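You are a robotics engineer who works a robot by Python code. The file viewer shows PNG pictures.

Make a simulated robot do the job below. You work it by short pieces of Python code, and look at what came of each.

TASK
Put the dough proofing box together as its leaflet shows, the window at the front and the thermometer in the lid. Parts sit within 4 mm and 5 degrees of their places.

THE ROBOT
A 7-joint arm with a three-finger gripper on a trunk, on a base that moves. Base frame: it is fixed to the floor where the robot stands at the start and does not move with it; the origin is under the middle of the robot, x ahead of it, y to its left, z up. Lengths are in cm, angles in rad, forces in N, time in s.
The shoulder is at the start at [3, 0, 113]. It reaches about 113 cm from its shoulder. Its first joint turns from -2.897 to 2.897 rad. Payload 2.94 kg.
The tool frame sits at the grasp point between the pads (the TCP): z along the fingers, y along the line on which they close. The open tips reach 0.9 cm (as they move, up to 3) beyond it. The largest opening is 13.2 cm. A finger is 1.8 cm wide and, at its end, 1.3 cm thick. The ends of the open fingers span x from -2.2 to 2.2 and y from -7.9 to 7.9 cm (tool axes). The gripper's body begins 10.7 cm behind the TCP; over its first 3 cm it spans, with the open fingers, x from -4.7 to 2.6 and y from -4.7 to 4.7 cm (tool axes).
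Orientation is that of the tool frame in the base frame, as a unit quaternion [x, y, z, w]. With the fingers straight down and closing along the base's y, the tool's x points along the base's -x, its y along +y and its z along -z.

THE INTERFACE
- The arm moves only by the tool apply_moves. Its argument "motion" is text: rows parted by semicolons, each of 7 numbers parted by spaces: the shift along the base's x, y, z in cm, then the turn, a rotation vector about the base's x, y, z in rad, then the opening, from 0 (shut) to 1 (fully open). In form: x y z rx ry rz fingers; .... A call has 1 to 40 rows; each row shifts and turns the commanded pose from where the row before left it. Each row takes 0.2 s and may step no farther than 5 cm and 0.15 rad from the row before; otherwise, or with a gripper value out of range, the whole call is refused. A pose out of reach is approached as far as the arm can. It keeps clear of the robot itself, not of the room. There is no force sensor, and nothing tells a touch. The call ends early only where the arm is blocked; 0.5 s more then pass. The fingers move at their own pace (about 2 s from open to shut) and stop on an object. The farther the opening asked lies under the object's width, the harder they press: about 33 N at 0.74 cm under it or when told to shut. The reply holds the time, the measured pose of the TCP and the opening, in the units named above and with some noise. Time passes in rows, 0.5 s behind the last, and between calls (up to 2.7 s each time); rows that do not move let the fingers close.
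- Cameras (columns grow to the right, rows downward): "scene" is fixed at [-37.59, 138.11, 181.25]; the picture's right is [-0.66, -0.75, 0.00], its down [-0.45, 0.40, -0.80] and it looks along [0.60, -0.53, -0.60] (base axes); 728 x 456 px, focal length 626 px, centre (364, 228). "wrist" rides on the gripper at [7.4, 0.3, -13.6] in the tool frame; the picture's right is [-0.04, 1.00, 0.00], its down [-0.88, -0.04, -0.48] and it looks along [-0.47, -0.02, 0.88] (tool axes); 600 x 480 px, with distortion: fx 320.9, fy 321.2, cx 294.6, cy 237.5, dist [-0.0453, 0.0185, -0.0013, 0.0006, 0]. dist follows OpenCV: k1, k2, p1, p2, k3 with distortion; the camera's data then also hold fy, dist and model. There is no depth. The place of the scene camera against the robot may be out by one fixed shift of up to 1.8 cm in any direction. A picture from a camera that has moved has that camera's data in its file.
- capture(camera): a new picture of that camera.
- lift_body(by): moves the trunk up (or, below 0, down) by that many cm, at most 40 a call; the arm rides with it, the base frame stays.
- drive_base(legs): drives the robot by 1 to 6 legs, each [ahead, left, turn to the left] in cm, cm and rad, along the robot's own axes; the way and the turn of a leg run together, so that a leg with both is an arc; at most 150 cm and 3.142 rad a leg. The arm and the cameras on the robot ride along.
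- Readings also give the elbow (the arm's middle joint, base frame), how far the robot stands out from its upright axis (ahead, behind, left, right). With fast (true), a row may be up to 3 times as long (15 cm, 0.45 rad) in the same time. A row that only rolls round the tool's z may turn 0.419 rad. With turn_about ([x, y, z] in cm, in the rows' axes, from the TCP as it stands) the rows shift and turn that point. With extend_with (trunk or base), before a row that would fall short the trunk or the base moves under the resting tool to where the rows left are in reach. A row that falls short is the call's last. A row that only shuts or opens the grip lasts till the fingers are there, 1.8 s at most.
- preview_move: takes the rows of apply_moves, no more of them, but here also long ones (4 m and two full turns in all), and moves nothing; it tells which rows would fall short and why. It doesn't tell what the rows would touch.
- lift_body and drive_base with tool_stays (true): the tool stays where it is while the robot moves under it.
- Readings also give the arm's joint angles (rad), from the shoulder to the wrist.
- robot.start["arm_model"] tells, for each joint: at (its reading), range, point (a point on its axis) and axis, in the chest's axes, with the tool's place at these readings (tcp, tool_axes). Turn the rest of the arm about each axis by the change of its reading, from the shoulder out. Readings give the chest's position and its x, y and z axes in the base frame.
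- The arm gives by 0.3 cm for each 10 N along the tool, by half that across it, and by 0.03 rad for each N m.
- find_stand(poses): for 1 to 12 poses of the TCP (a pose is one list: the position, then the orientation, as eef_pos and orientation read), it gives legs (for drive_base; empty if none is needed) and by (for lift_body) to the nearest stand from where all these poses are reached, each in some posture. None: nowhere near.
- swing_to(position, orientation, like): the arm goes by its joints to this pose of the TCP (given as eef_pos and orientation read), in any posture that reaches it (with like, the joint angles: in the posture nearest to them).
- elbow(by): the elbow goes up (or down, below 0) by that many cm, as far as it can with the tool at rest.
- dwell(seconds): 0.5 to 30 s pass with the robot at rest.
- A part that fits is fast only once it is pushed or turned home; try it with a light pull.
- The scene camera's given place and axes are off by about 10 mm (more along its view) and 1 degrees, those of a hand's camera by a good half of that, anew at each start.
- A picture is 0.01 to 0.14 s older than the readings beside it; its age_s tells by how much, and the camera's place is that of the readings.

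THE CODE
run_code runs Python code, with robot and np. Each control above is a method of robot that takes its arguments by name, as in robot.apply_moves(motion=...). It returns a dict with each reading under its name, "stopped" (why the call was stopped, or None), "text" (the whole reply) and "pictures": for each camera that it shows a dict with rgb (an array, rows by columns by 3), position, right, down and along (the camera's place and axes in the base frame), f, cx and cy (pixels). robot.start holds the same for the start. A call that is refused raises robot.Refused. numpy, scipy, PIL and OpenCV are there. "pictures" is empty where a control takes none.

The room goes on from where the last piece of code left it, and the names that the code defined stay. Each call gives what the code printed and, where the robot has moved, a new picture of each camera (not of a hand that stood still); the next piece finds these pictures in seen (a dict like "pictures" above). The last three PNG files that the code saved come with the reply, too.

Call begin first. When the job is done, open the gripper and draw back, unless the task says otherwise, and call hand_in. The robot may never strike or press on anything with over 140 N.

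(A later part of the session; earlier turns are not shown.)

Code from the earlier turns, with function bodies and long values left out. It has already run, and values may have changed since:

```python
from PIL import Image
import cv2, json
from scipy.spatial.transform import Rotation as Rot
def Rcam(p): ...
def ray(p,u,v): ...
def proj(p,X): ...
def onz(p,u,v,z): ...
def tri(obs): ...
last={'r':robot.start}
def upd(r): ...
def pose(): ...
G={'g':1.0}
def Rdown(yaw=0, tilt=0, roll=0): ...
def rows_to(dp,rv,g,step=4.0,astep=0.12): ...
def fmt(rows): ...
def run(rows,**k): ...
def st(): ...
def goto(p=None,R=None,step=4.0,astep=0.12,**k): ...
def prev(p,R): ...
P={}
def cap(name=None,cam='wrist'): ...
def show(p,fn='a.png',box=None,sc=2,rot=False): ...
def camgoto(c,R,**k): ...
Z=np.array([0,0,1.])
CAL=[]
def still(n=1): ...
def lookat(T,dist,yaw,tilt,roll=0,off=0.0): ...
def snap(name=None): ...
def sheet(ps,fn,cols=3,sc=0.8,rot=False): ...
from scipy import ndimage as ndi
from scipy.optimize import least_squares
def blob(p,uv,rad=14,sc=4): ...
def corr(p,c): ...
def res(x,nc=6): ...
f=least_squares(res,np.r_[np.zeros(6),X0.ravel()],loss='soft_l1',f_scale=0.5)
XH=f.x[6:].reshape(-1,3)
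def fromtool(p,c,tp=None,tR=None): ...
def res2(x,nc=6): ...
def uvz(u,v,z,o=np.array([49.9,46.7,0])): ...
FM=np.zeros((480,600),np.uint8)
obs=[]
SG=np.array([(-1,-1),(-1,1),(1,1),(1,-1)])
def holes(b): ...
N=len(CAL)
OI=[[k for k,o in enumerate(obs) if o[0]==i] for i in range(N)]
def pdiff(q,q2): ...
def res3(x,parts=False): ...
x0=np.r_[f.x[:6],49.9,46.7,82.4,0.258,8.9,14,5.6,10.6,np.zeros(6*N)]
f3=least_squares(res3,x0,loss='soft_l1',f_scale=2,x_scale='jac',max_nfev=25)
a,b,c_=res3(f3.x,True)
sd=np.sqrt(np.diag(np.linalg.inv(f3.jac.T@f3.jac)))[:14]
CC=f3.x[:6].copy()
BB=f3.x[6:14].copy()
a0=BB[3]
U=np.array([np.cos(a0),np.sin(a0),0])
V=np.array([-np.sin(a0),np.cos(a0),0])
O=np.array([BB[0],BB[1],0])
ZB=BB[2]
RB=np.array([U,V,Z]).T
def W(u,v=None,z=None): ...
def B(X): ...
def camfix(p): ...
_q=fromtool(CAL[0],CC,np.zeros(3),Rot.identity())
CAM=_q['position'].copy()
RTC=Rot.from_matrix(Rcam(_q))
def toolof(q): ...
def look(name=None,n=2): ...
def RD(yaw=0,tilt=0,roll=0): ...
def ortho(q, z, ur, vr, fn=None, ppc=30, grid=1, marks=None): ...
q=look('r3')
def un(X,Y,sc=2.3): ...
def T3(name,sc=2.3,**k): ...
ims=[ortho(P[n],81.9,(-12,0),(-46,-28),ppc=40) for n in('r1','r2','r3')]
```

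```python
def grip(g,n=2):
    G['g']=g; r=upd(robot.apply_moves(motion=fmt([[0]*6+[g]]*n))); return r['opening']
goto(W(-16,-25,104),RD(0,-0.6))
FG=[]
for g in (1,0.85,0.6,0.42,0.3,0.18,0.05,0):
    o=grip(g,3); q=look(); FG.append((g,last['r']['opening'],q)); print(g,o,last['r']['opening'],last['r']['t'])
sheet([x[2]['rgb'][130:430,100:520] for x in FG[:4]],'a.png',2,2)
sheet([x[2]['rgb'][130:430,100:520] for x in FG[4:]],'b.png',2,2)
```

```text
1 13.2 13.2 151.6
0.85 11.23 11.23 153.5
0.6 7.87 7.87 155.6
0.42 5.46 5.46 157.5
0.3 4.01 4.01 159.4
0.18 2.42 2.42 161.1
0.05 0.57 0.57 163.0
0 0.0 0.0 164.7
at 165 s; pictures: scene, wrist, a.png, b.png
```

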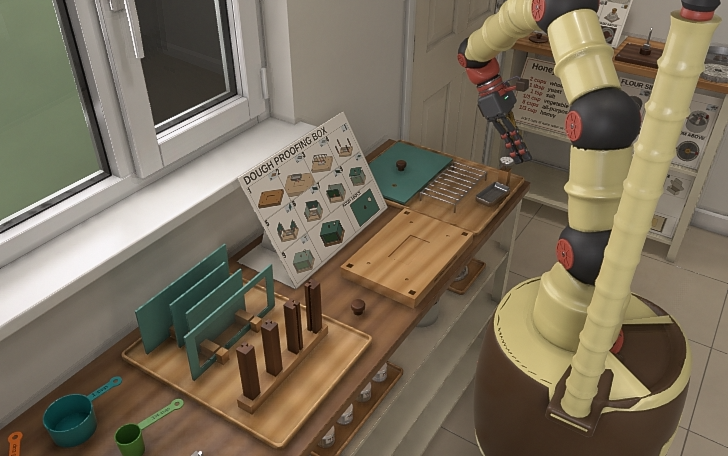

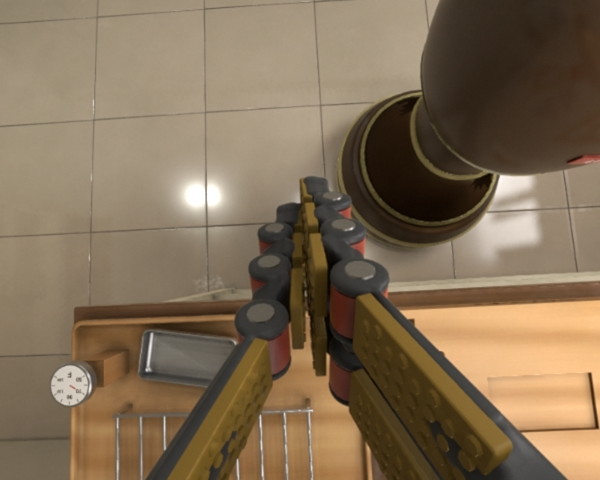

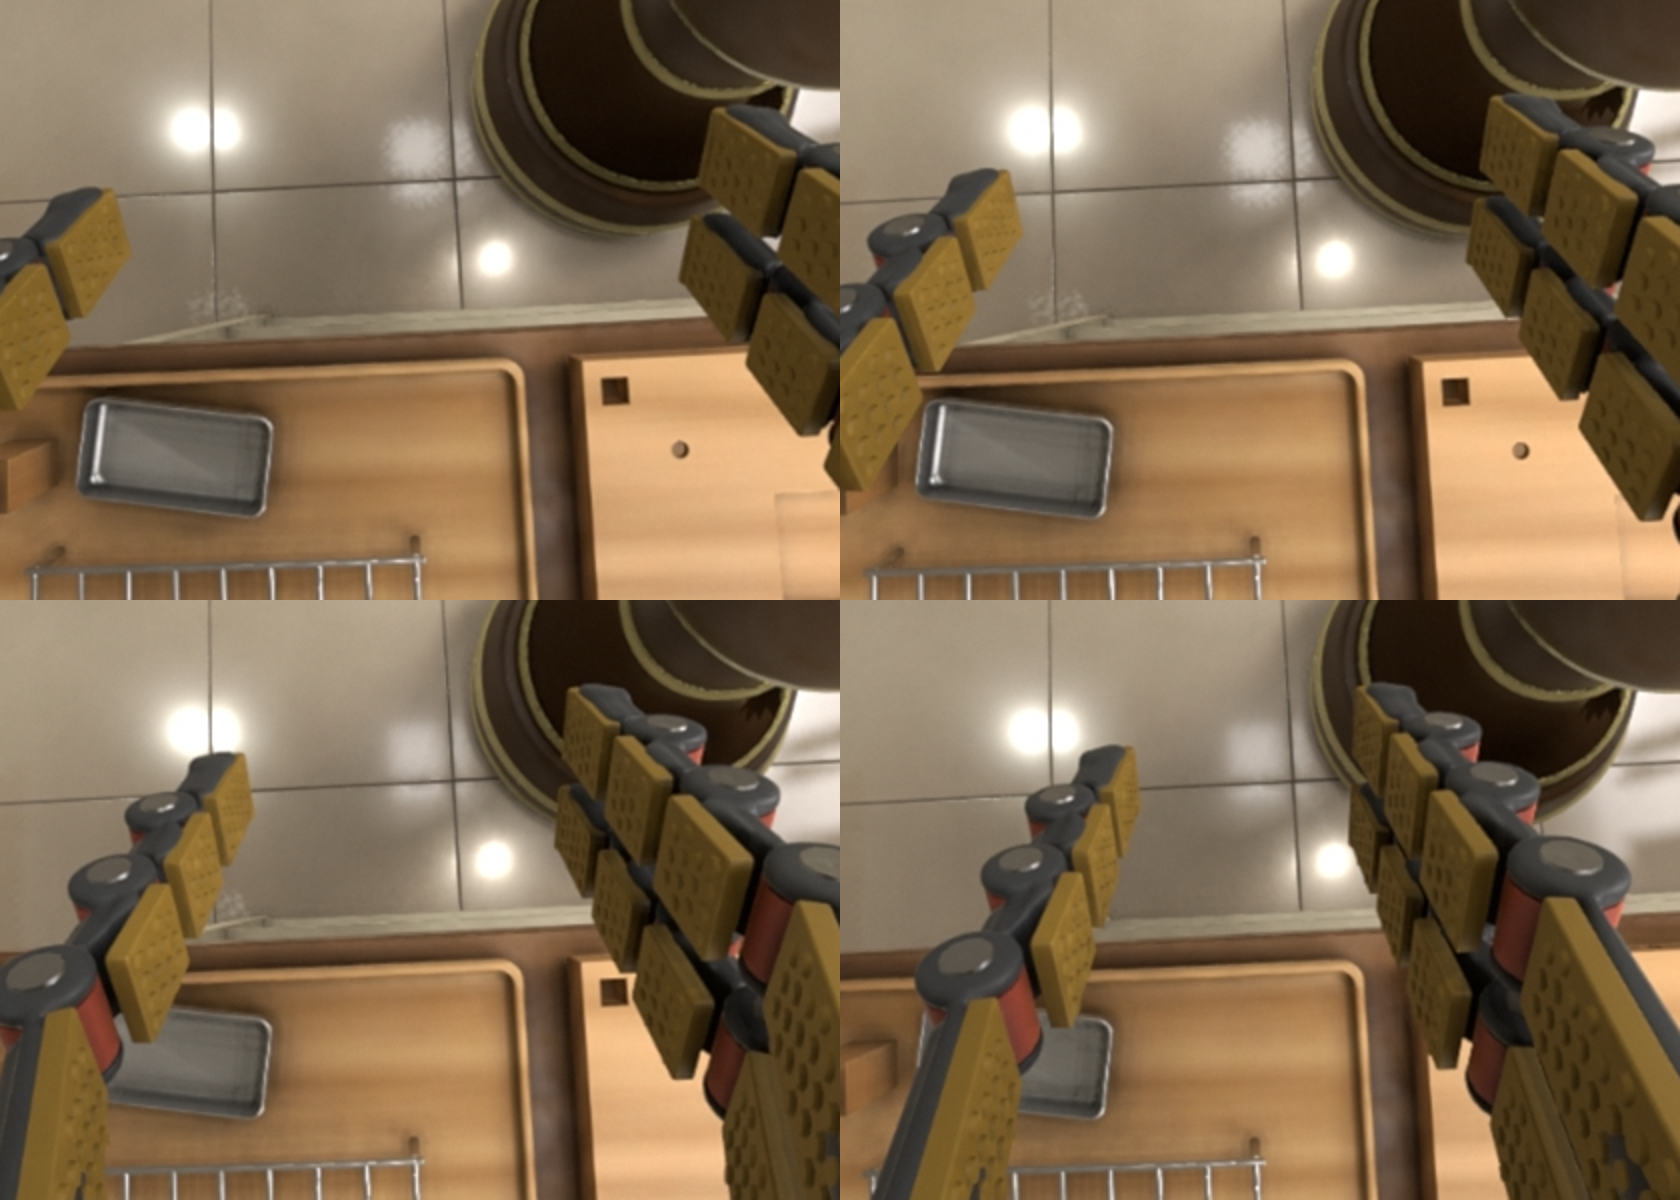

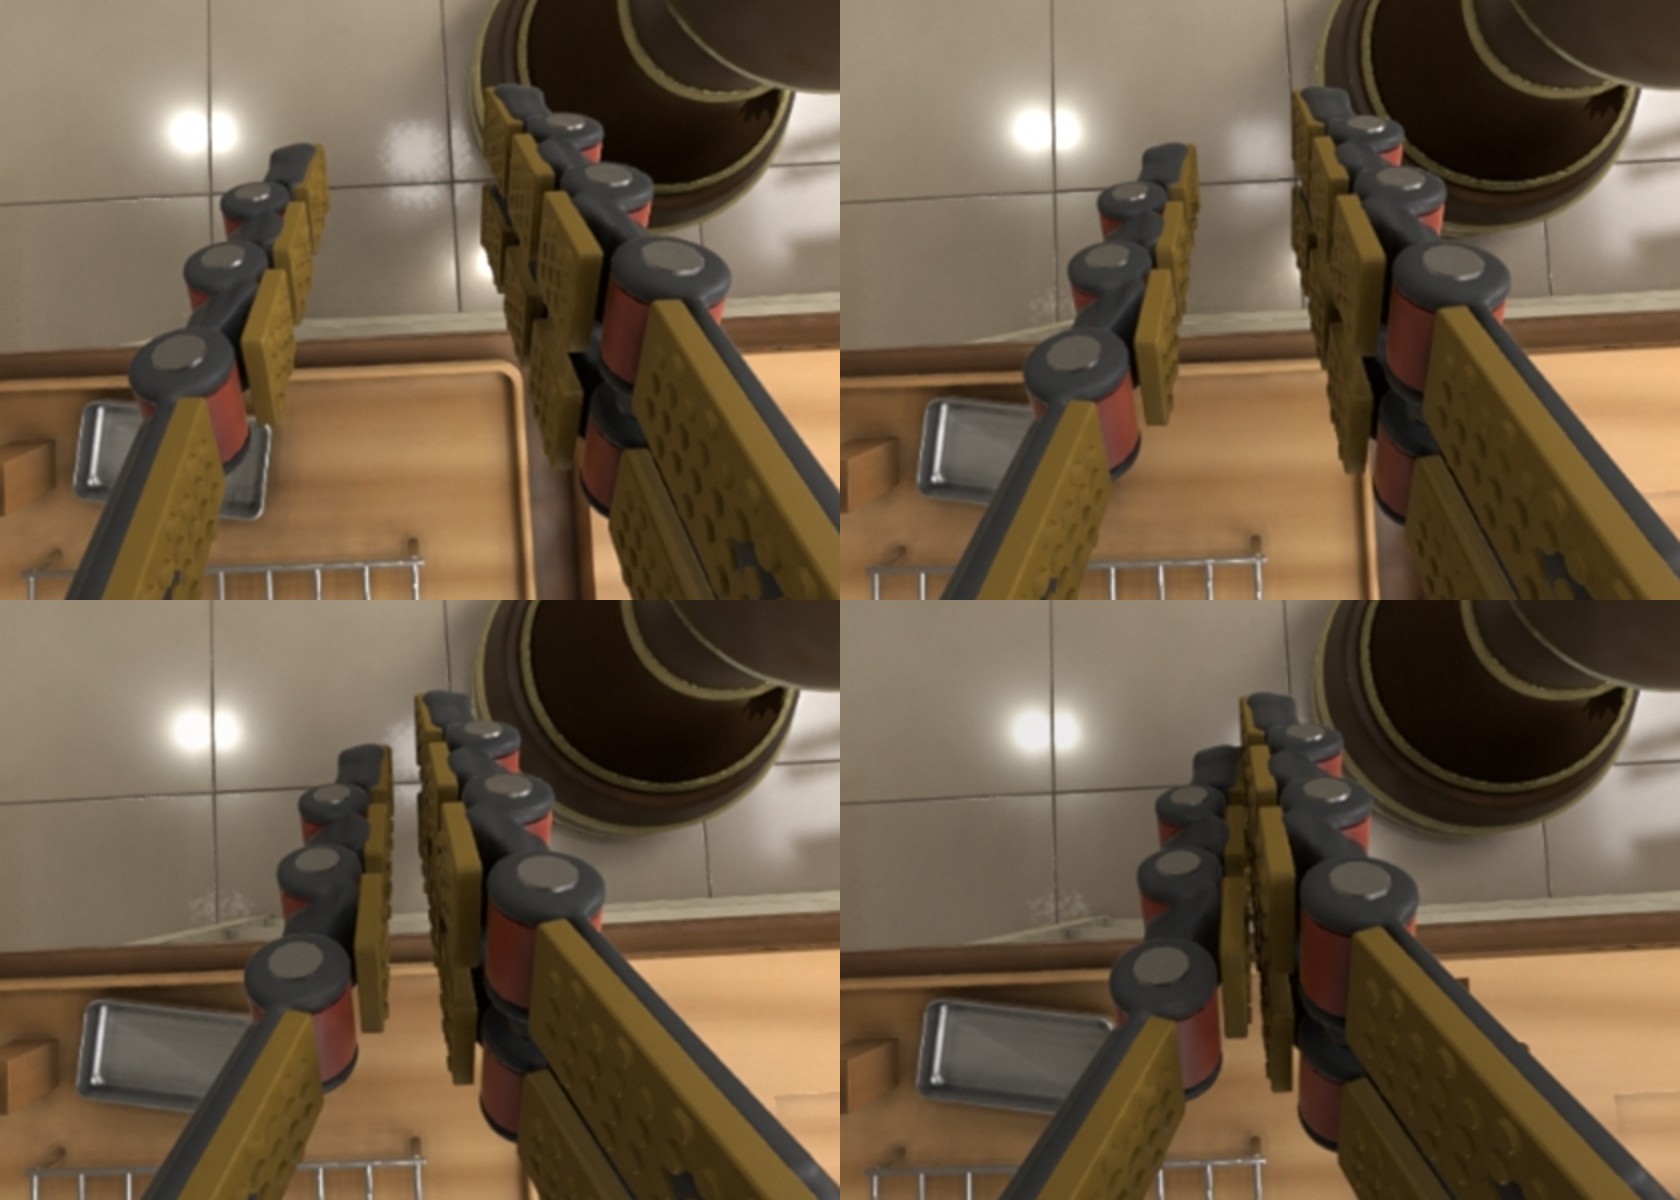

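```python
QT=fromtool(CAL[0],CC,np.zeros(3),Rot.identity())
def onax(p,u,v,ax,val):
    o,d=ray(p,u,v); return o+d*(val-o[ax])/d[ax]
th=[(112,189),(168,170),(243,153),(295,147),(324,145),(355,145),(390,146)]
fi=[(712,110),(652,98),(569,88),(517,87),(488,88),(454,92),(416,96)]
for k in range(7):
    w=FG[k][1]; t=(100+th[k][0]/2-.25,130+th[k][1]/2-.25); g_=(100+fi[k][0]/2-.25,130+fi[k][1]/2-.25)
    print(w,onax(QT,*t,0,0.9),onax(QT,*g_,0,2.2),'| by y',onax(QT,*t,1,-w/2),onax(QT,*g_,1,w/2))
# pad joints on the thumb at 7.87: near corners
for xy in [(243,753),(213,783),(203,814),(178,850),(170,886),(127,952)]:
    print(onax(QT,100+xy[0]/2,130+(xy[1]-600)/2,0,0.9))
```

```text
13.2 [ 0.9   -6.56   0.565] [2.2   6.495 0.436] | by y [ 0.863 -6.6    0.645] [2.126 6.6   0.637]
11.23 [ 0.9   -5.563  1.494] [2.2   5.565 1.357] | by y [ 0.843 -5.615  1.626] [2.159 5.615 1.477]
7.87 [ 0.9   -3.942  2.343] [2.2   3.955 2.314] | by y [ 0.91  -3.935  2.318] [2.223 3.935 2.241]
5.46 [ 0.9   -2.682  2.587] [2.2   2.775 2.555] | by y [ 0.786 -2.73   2.871] [2.272 2.73  2.326]
4.01 [ 0.9   -1.96   2.635] [2.2   2.086 2.571] | by y [ 0.751 -2.005  3.008] [2.369 2.005 2.033]
2.42 [ 0.9   -1.18   2.546] [2.2   1.256 2.373] | by y [ 0.727 -1.21   2.976] [2.352 1.21  1.895]
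0.57 [ 0.9   -0.311  2.381] [2.2   0.351 2.194] | by y [ 1.841 -0.285  0.061] [2.823 0.285 0.254]
[ 0.9   -3.922  2.309]
[ 0.9   -4.268  0.626]
[ 0.9   -4.122 -0.852]
[ 0.9   -4.238 -2.245]
[ 0.9   -4.039 -3.419]
[ 0.9   -4.179 -5.095]
at 165 s; pictures: none, as the robot has not moved
```

```python
def tb(): 
    p,R=pose(); return B(p), (R*RD().inv()).as_rotvec()@RB
def fine(pb,R,tol=0.05,it=3,verbose=True,step=4.0):
    goto(W(pb),R,step=step)
    for i in range(it+1):
        q=look(); p,Rm=toolof(q); e=W(pb)-p; er=(R*Rm.inv()).as_rotvec()
        if (np.abs(e).max()<tol and np.linalg.norm(er)<0.003) or i==it: break
        run([list(e)+list(er)+[G['g']]])
    if verbose: print('at',B(p),'err',B(p)-np.array(pb),'rot err',-er@RB,'it',i,'open',last['r']['opening'])
    return q
grip(0.55)
goto(W(-6,-34,100),RD(-0.13-1.5708,0)); st()
q=fine([-5.8,-38.6,92],RD(-0.13-1.5708)); P['t1']=q
ims=[ortho(P[n],81.15,(-12,0),(-46,-28),ppc=40) for n in('r1','r2','t1')]
ims.append(ortho(camfix(CAL[18]),ZB,(-6,6),(-9,9),ppc=40))
sheet(ims,'a.png',2,1)
```

```text
t 169.9 pos [53.18, 12.21, 99.7] q [0.659, 0.752, 0.002, -0.001] open 7.3 J [0.922, 0.36, 0.461, 1.319, 0.005, 0.998, 0.794]
at [ -5.839 -38.622  92.097] err [-0.039 -0.022  0.097] rot err [-0.001  0.006 -0.001] it 3 open 7.3
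at 175 s; pictures: scene, wrist, a.png
```

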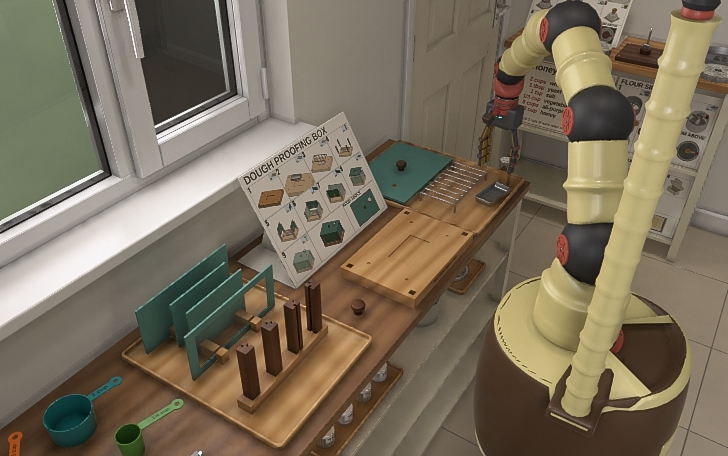

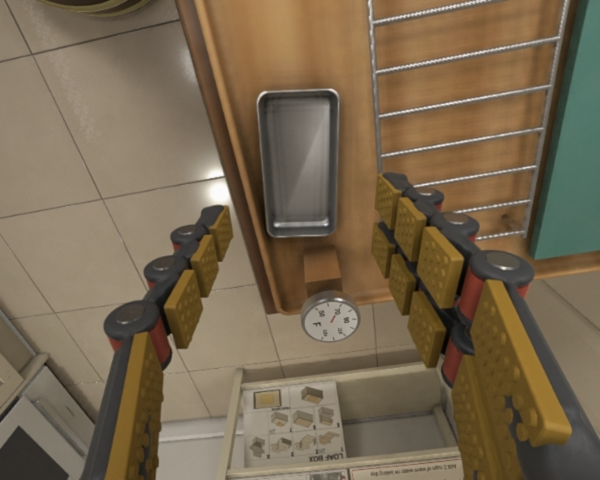

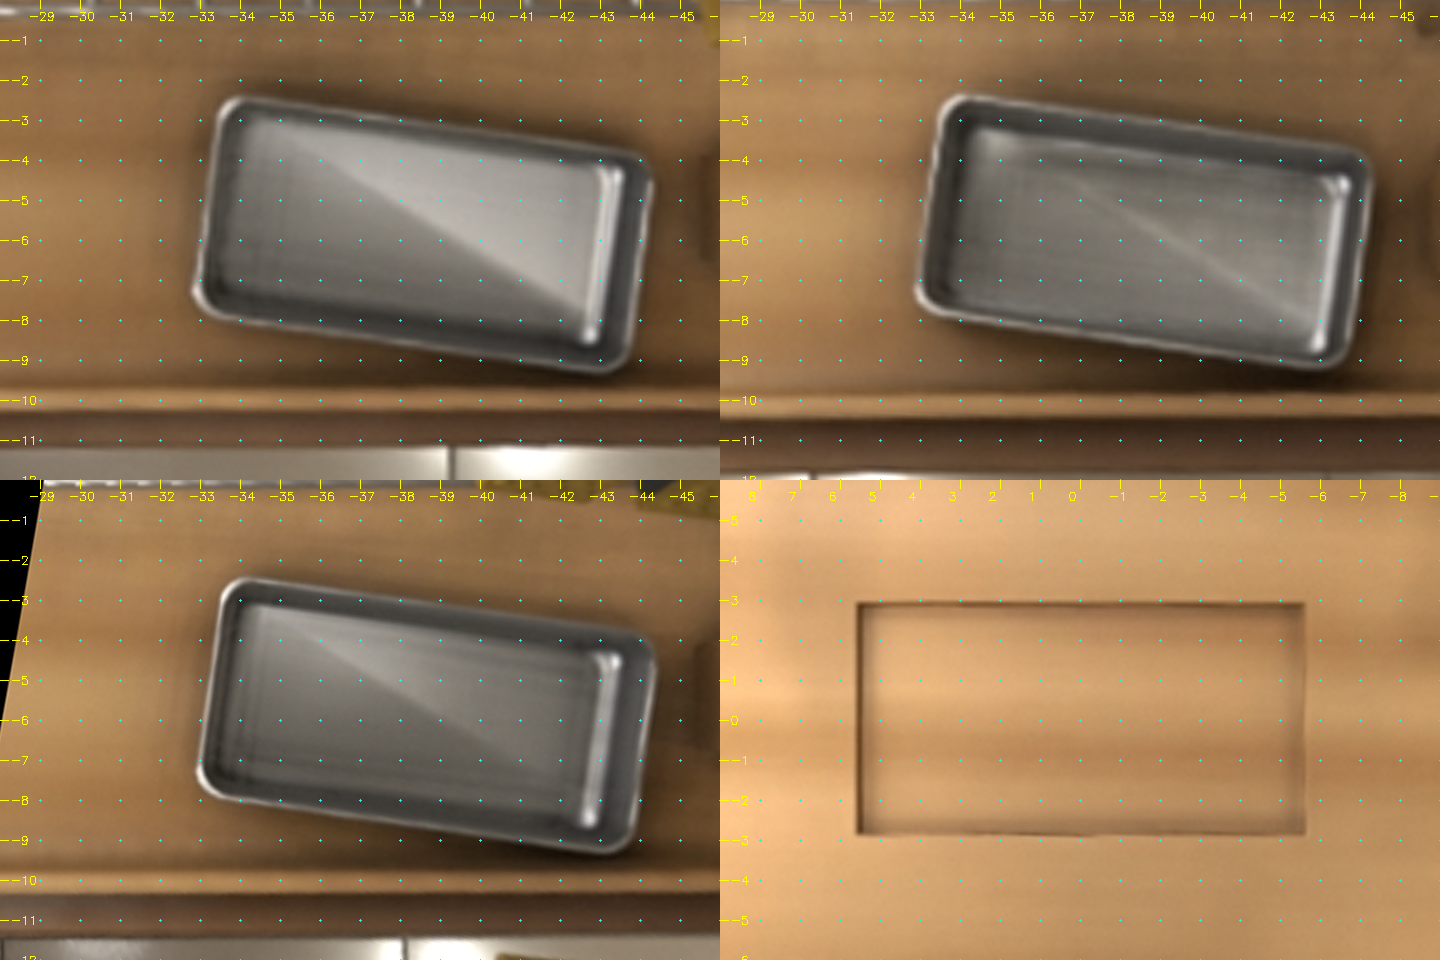

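```python
def sweep(qs,ur,vr,zs):
    out=[]
    for z in zs:
        ims=[]
        for q in qs:
            g=ortho(q,z,ur,vr,ppc=12,grid=0).astype(np.float32).mean(2); g=np.log(g+1); g=cv2.GaussianBlur(g,(0,0),1)-cv2.GaussianBlur(g,(0,0),6); ims.append((g/g.std()).ravel())
        C=np.corrcoef(ims); out.append(C[np.triu_indices(len(qs),1)].mean())
    i=int(np.argmax(out)); return round(float(zs[i]),2),round(float(out[i]),2)
zs=np.arange(78,83.5,0.05)
qs=[P['r1'],P['r2'],P['r3'],FG[0][2]]
print('floor',sweep(qs[:3],(-8,-2),(-30,-22),zs), sweep([qs[0],qs[3]],(-8,-2),(-30,-22),zs))
print('rim',sweep([qs[0],qs[1],qs[3]],(-10.8,-9.3),(-32,-22),zs))
cs=[camfix(CAL[i]) for i in (0,2,3,26,27,18)]
print('base',sweep(cs,(-8,-4),(-8,8),zs),'recess',sweep(cs,(-2,1.6),(-4,4),zs))
q=camfix(CAL[26]); print(B(q['position']))
ims=[ortho(q,ZB,(-4,4),(-7,7),ppc=60),ortho(P['r3'],80.3,(-14,-6),(-36,-22),ppc=60),ortho(P['r2'],80.3,(-14,-6),(-36,-22),ppc=60),ortho(P['t1'],80.3,(-14,-6),(-44,-30),ppc=60)]
sheet(ims,'a.png',2,1)
```

```text
floor (79.55, 0.9) (79.5, 0.92)
rim (80.45, 0.94)
base (82.45, 0.93) recess (82.05, 0.96)
[-20.772  -0.55  112.319]
at 175 s; pictures: a.png
```

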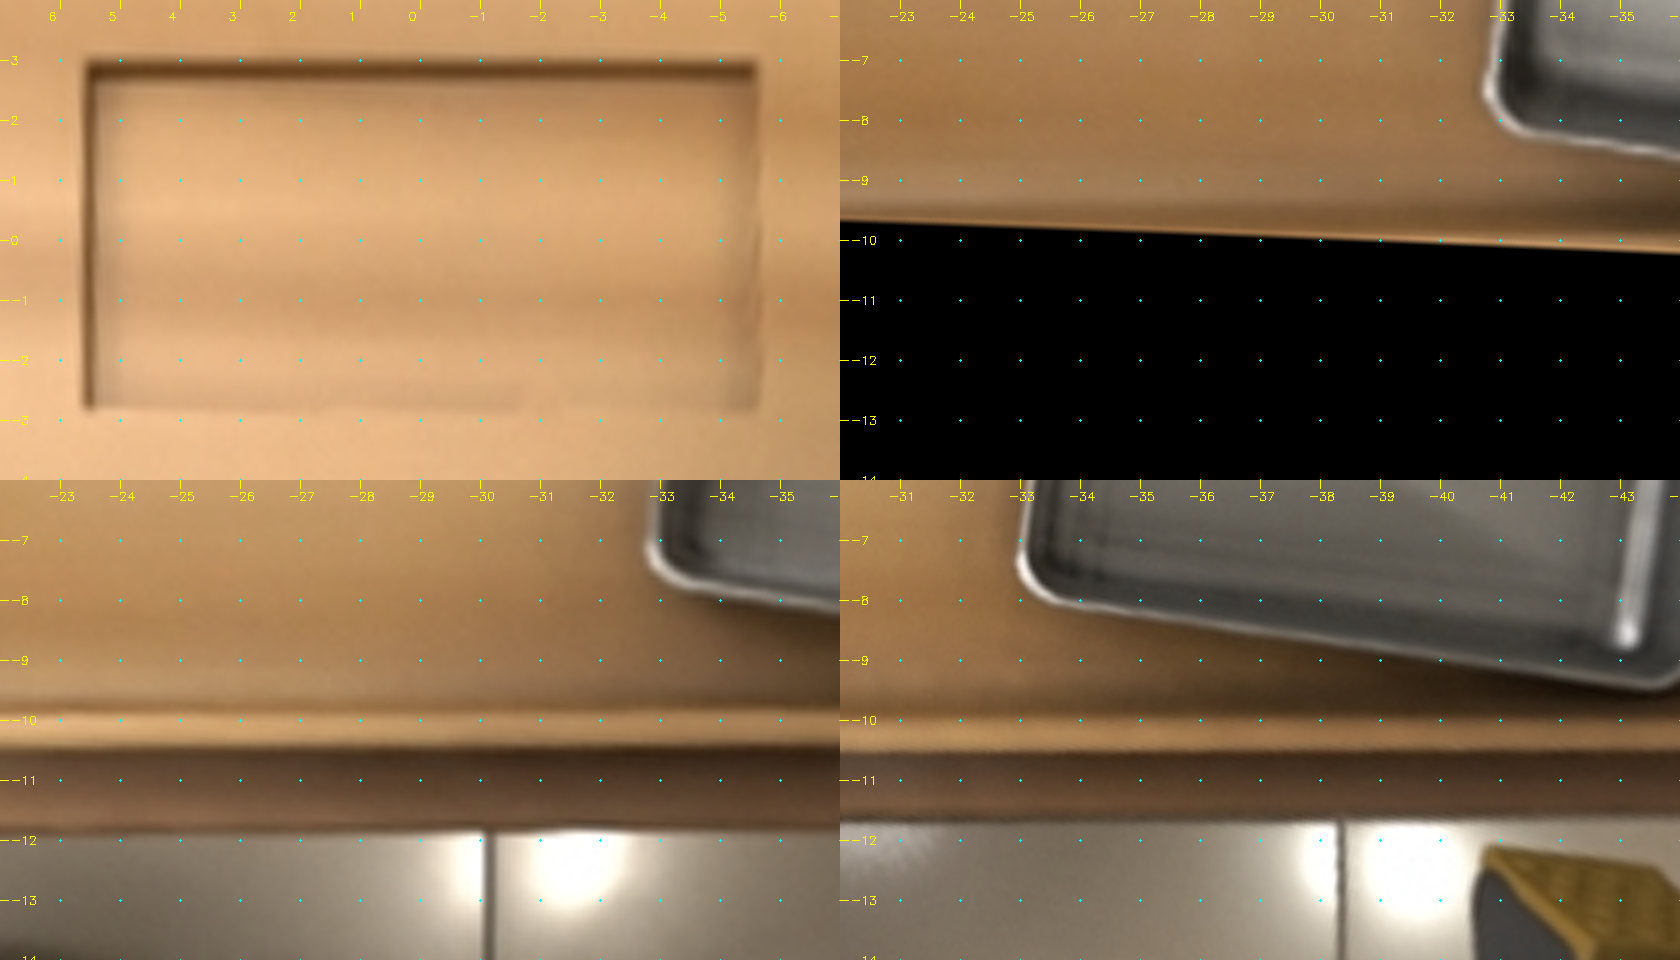

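```python
for n,xy in dict(tip=(190,775),k1=(125,812),k2=(68,880),k3=(0,975)).items(): print(n,onax(QT,100+xy[0]/2,130+(xy[1]-600)/2,0,0.8))
for n,xy in dict(tip=(630,695),k1=(706,738),k2=(780,795)).items(): print(n,onax(QT,100+xy[0]/2,130+(xy[1]-600)/2,0,2.1))
grip(6.3/13.2)
RT=RD(-0.138-1.5708)
q=fine([-5.87,-38.62,85.2],RT); P['t2']=q
def draw(q,polys,fn='a.png',box=None,sc=3,cols=None,th=1):
    box=box or (0,0,q['rgb'].shape[1],q['rgb'].shape[0])
    im=cv2.resize(np.ascontiguousarray(q['rgb'][box[1]:box[3],box[0]:box[2]]),None,fx=sc,fy=sc,interpolation=cv2.INTER_CUBIC)
    for i,pl in enumerate(polys):
        pl=np.atleast_2d(np.array(pl,float)); col=(cols[i] if cols else (0,255,255))
        if len(pl)>1: pl=np.concatenate([np.linspace(pl[k],pl[k+1],8) for k in range(len(pl)-1)])
        uv=((proj(q,W(pl))-box[:2]+0.5)*sc-0.5)
        if len(pl)==1: cv2.circle(im,tuple(np.round(uv[0]*16).astype(int)),32,col,-1,cv2.LINE_AA,4)
        else: cv2.polylines(im,[np.round(uv*16).astype(np.int32)],False,col,th,cv2.LINE_AA,4)
    if fn: Image.fromarray(im).save(fn)
    return im
def rect(c,hu,hv,yaw=0):
    r=Rot.from_euler('z',yaw); return np.array(c)+r.apply([[-hu,-hv,0],[-hu,hv,0],[hu,hv,0],[hu,-hv,0],[-hu,-hv,0]])
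draw(q,[rect([-5.87,-38.62,81.15],2.8,5.5,-0.138)],box=(150,40,480,340),sc=4);
```

```text
tip [ 0.8   -5.003  1.344]
k1 [ 0.8   -5.917 -0.423]
k2 [ 0.8   -6.027 -2.968]
k3 [ 0.8   -5.96  -5.402]
tip [2.1   5.276 1.886]
k1 [ 2.1    5.823 -0.86 ]
k2 [ 2.1    5.922 -3.329]
at [ -5.823 -38.715  85.203] err [ 0.047 -0.095  0.003] rot err [ 0.006  0.    -0.002] it 3 open 6.26
at 180 s; pictures: scene, wrist, a.png
```

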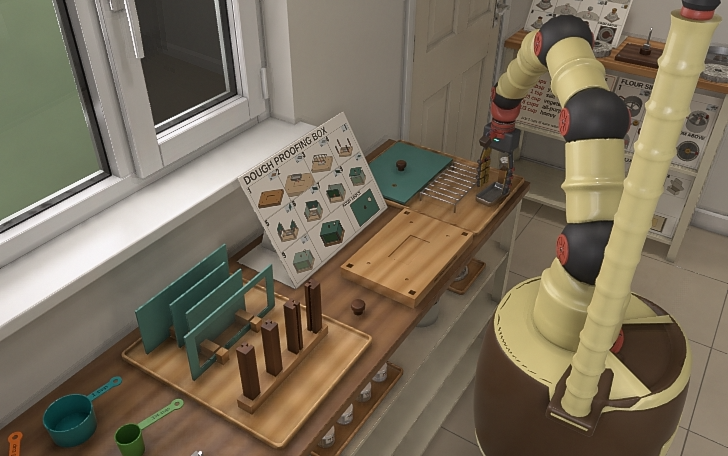

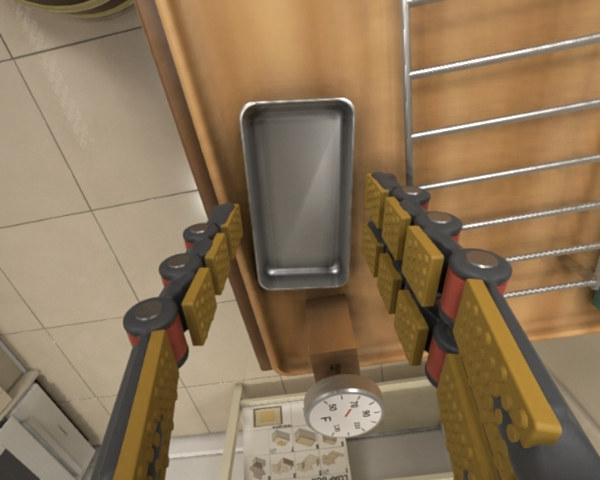

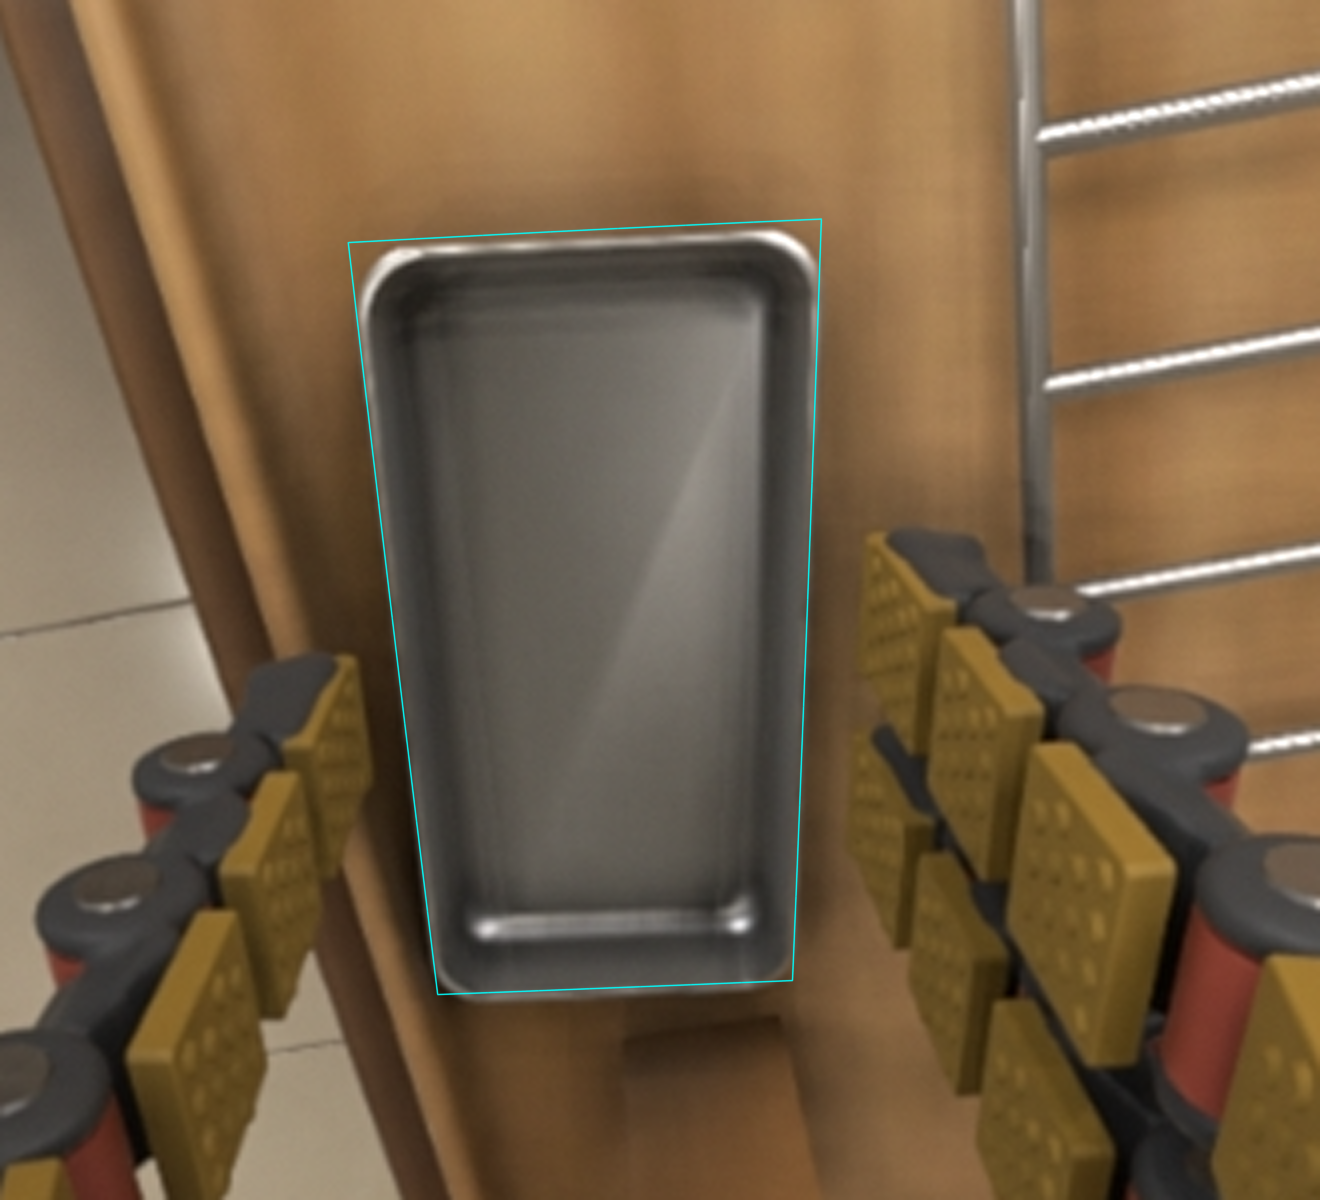

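```python
def rel(db=(0,0,0),rv=(0,0,0),step=4.0,astep=0.12):
    return run(rows_to(RB@np.array(db,float),RB@np.array(rv,float),G['g'],step,astep))
rel((-0.03,-0.03,-1.75),step=0.6); q=look(); print(B(toolof(q)[0])); P['t3']=q
print(grip(5.1/13.2,3)); q=look('t4'); print(B(toolof(q)[0]),last['r']['opening'])
rel((0,0,1.0),step=0.4); q=look('t5'); print(B(toolof(q)[0]),last['r']['opening'])
sheet([P[n]['rgb'][60:340,170:450] for n in('t3','t4','t5')],'a.png',3,2.2)
```

```text
[ -5.821 -38.689  83.451]
5.56
[ -5.746 -38.506  83.497] 5.56
[ -5.775 -38.649  84.316] 5.56
at 186 s; pictures: scene, wrist, a.png
```

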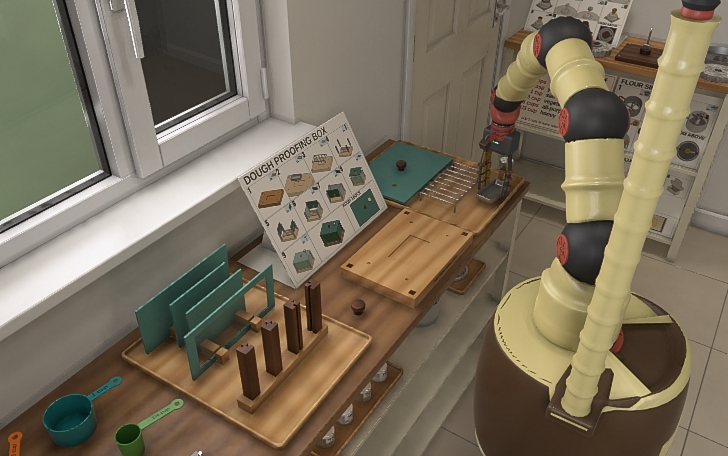

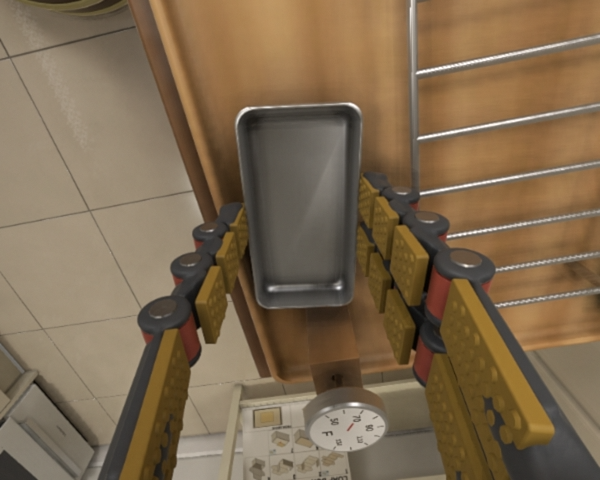

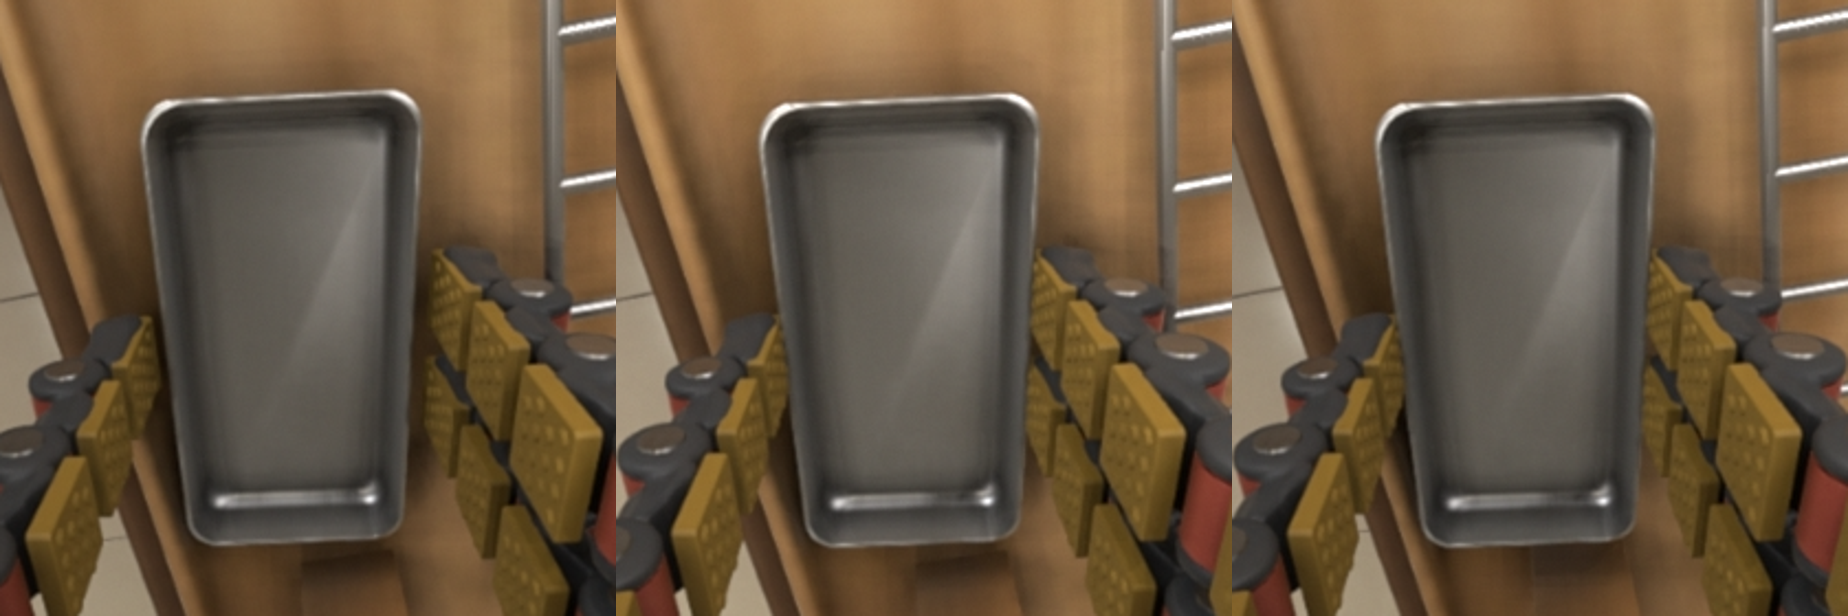

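```python
XHB=B(holes(BB))
def pnp(q,idx=range(8),verbose=True,mask=None):
    ob=[]
    for j in idx:
        X=W(XHB[j]); uv=proj(q,X)[0]; d=np.linalg.norm(X-q['position'])
        if (X-q['position'])@q['along']<3: continue
        b=blob(q,uv,rad=int((1.25 if j<4 else 0.8)*321/d)+5)
        if b is not None and np.linalg.norm(b-uv)<3.5: ob.append((j,b))
    if not ob: print('pnp: none'); return q
    def rs(c): 
        return np.r_[(proj(corr(q,c),W(XHB[[j for j,_ in ob]]))-np.array([b for _,b in ob])).ravel()/0.15,c[:3]/0.05,c[3:]/0.0009]
    ff=least_squares(rs,np.zeros(6),loss='soft_l1',f_scale=2)
    if verbose: print('pnp',[j for j,_ in ob],ff.x[:3],'res',np.abs(ff.fun[:-6]*0.15).max().round(2))
    return corr(q,ff.x)
def intool(q):
    t=dict(QT); t['rgb']=q['rgb']; return t
def edgefit(qs,model,x0,free,prior=None,rng=(4,2.5,1.5),n=14,verbose=True,minstr=3):
    # model(x)-> list of (A,B,polarity[,cams]) segments in the frame of the cameras qs
    x=np.array(x0,float); free=list(free)
    ims=[cv2.GaussianBlur(q['rgb'].astype(np.float32),(0,0),0.6) for q in qs]
    for r in rng:
        M_=[]
        for k,sg in enumerate(model(x)):
            for ci,q in enumerate(qs):
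                if len(sg)>3 and ci not in sg[3]: continue
                for t in np.linspace(0,1,n):
                    X=sg[0]+(sg[1]-sg[0])*t
                    if (X-q['position'])@q['along']<2: continue
                    a,b=proj(q,[X,X+(sg[1]-sg[0])*1e-3]); d=(b-a)/np.linalg.norm(b-a); nn=np.array([-d[1],d[0]])
                    H,Wd=q['rgb'].shape[:2]
                    if not(r+2<a[0]<Wd-3-r and r+2<a[1]<H-3-r): continue
                    if q.get('mask') is not None and q['mask'][int(a[1]),int(a[0])]: continue
                    ss=np.arange(-r-0.5,r+0.51,0.1); pr=0
                    for off in(-1,0,1):
                        pts=a+ss[:,None]*nn+off*d
                        pr=pr+np.stack([ndi.map_coordinates(ims[ci][...,c],[pts[:,1],pts[:,0]],order=1) for c in range(3)],1)/3
                    gr=pr[10:]-pr[:-10]; s2=ss[5:-5]
                    sc=np.linalg.norm(gr,axis=1) if sg[2] is None or np.isscalar(sg[2]) and sg[2]==0 else (gr.mean(1)*sg[2] if np.isscalar(sg[2]) else gr@np.array(sg[2]))
                    sc=ndi.gaussian_filter1d(sc,3,mode='nearest')
                    i=int(np.argmax(sc))
                    if i in(0,len(sc)-1) or sc[i]<minstr: continue
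                    M_.append((k,ci,t,a+s2[i]*nn,nn))
        ks=np.array([m[0] for m in M_]);cs=np.array([m[1] for m in M_]);ts=np.array([m[2] for m in M_]);ps=np.array([m[3] for m in M_]);ns=np.array([m[4] for m in M_])
        def rs(y):
            xx=x.copy(); xx[free]=y; S=model(xx); A=np.array([s_[0] for s_ in S]);Bq=np.array([s_[1] for s_ in S])
            X=A[ks]+(Bq[ks]-A[ks])*ts[:,None]; e=np.zeros(len(ks))
            for ci,q in enumerate(qs):
                m=cs==ci
                if m.any(): e[m]=((proj(q,X[m])-ps[m])*ns[m]).sum(1)
            pr=[] if prior is None else (y-np.array(x0,float)[free])/np.array(prior)*0.5
            return np.r_[e,pr]
        ff=least_squares(rs,x[free],loss='soft_l1',f_scale=0.4); x[free]=ff.x
    if verbose: print('fit',x,'n',len(ks),'med res',np.median(np.abs(ff.fun[:len(ks)])).round(2))
    edgefit.last=(ks,cs,ff.fun[:len(ks)],ps)
    return x
def drawsegs(q,S,fn='a.png',box=None,sc=3,col=(0,255,255),ci=None):
    pl=[B(np.array([s_[0],s_[1]])) for s_ in S if ci is None or len(s_)<4 or ci in s_[3]]
    return draw(q,pl,fn,box,sc,cols=[col]*len(pl))
def traym(x):
    c=x[:3];R=Rot.from_rotvec(x[3:6]);a,b=x[6:8]
    S=[((a,-1.9,0),(a,1.9,0)),((-a,-1.9,0),(-a,1.9,0)),((2.6,b,0),(4.6,b,0)),((-2.8,b,0),(-4.6,b,0)),((1.8,-b,0),(4.6,-b,0)),((-2.0,-b,0),(-4.6,-b,0))]
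    return [(c+R.apply(s_[0]),c+R.apply(s_[1]),0) for s_ in S]
rel((0,2,3.5),step=1.5); goto(W(-2,-20,89),RT,step=2); RP=RD(-1.5708); q=fine([0,0,88],RP,step=2); q=pnp(q); P['t6']=q
xt=edgefit([intool(q)],traym,[0,0,2.3,0,0,0,5.5,2.8],[0,1,2,4,5],prior=[1,1,1,0.05,0.1],rng=(3,2,1.5))
drawsegs(intool(q),traym(xt),box=(150,40,480,340),sc=4);
```

```text
at [-0.066 -0.023 87.992] err [-0.066 -0.023 -0.008] rot err [ 0.002 -0.003 -0.001] it 3 open 5.56
pnp [4] [ 0.004 -0.011  0.004] res 0.01
fit [-0.187  0.013  2.587  0.    -0.007 -0.014  5.5    2.8  ] n 69 med res 0.21
at 196 s; pictures: scene, wrist, a.png
```

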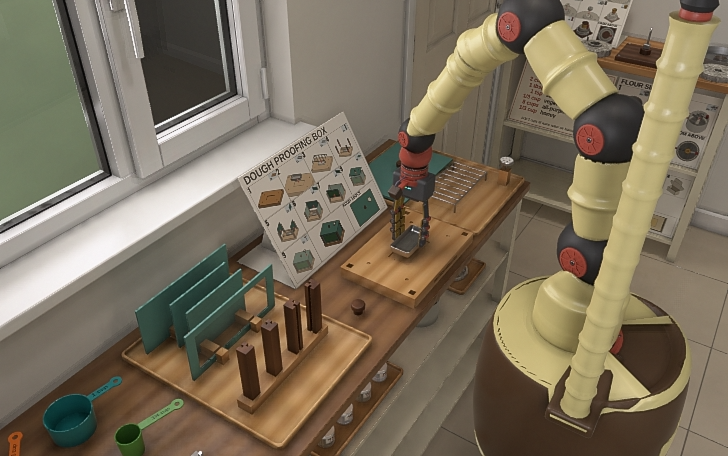

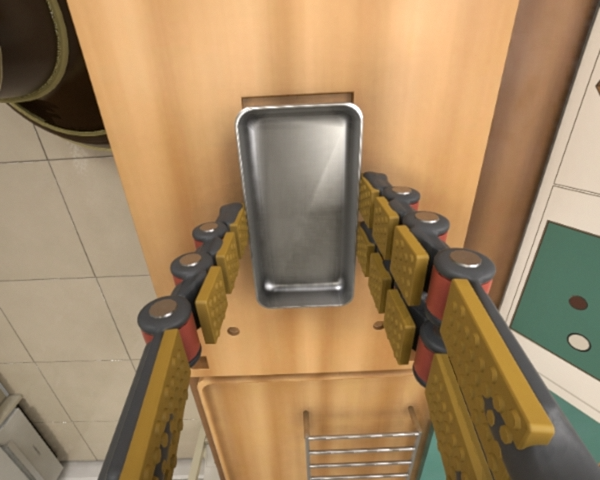

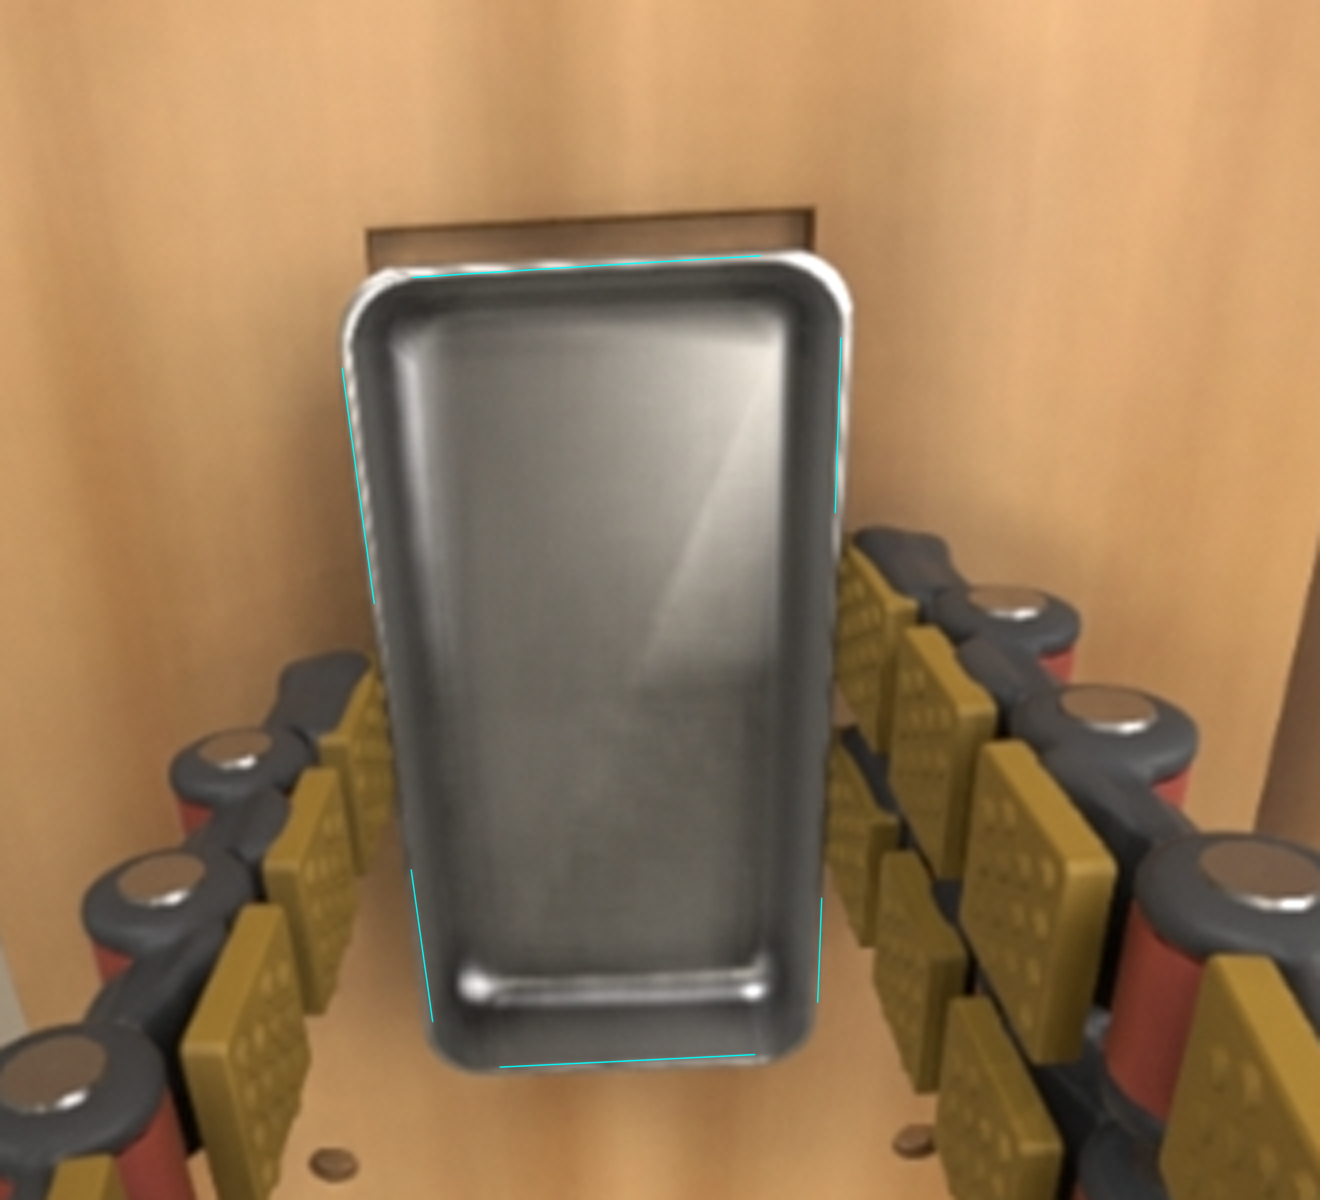

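```python
def chan(q,fn):
    t=dict(q); g=fn(q['rgb'].astype(np.float32)); t['rgb']=np.repeat(g[...,None],3,2); return t
chroma=lambda a:200*(a[...,0]-a[...,2])/(a.sum(2)/3+20)
xt=edgefit([chan(intool(q),chroma)],traym,[0,0,2.3,0,0,0,5.5,2.8],[0,1,2,4,5],prior=[1,1,1,0.05,0.1],rng=(3,2,1.5))
xt2=edgefit([chan(intool(q),chroma)],traym,[0,0,2.3,0,0,0,5.5,2.8],[0,1,5,6,7],rng=(3,2,1.5))
tp,tR=toolof(q)
for x in(xt,xt2): print(B(tp+tR.apply(x[:3])))
draw(q,[rect([0,0,ZB],2.9,5.6)]+[B(tp+tR.apply(np.array(s_[:2]))) for s_ in traym(xt)],box=(150,40,480,340),sc=4);
```

```text
fit [-0.07   0.003  2.235  0.    -0.003  0.003  5.5    2.8  ] n 84 med res 0.1
fit [-0.11   0.003  2.3    0.     0.     0.003  5.538  2.808] n 84 med res 0.1
[-0.051 -0.078 85.748]
[-0.051 -0.119 85.683]
at 196 s; pictures: a.png
```

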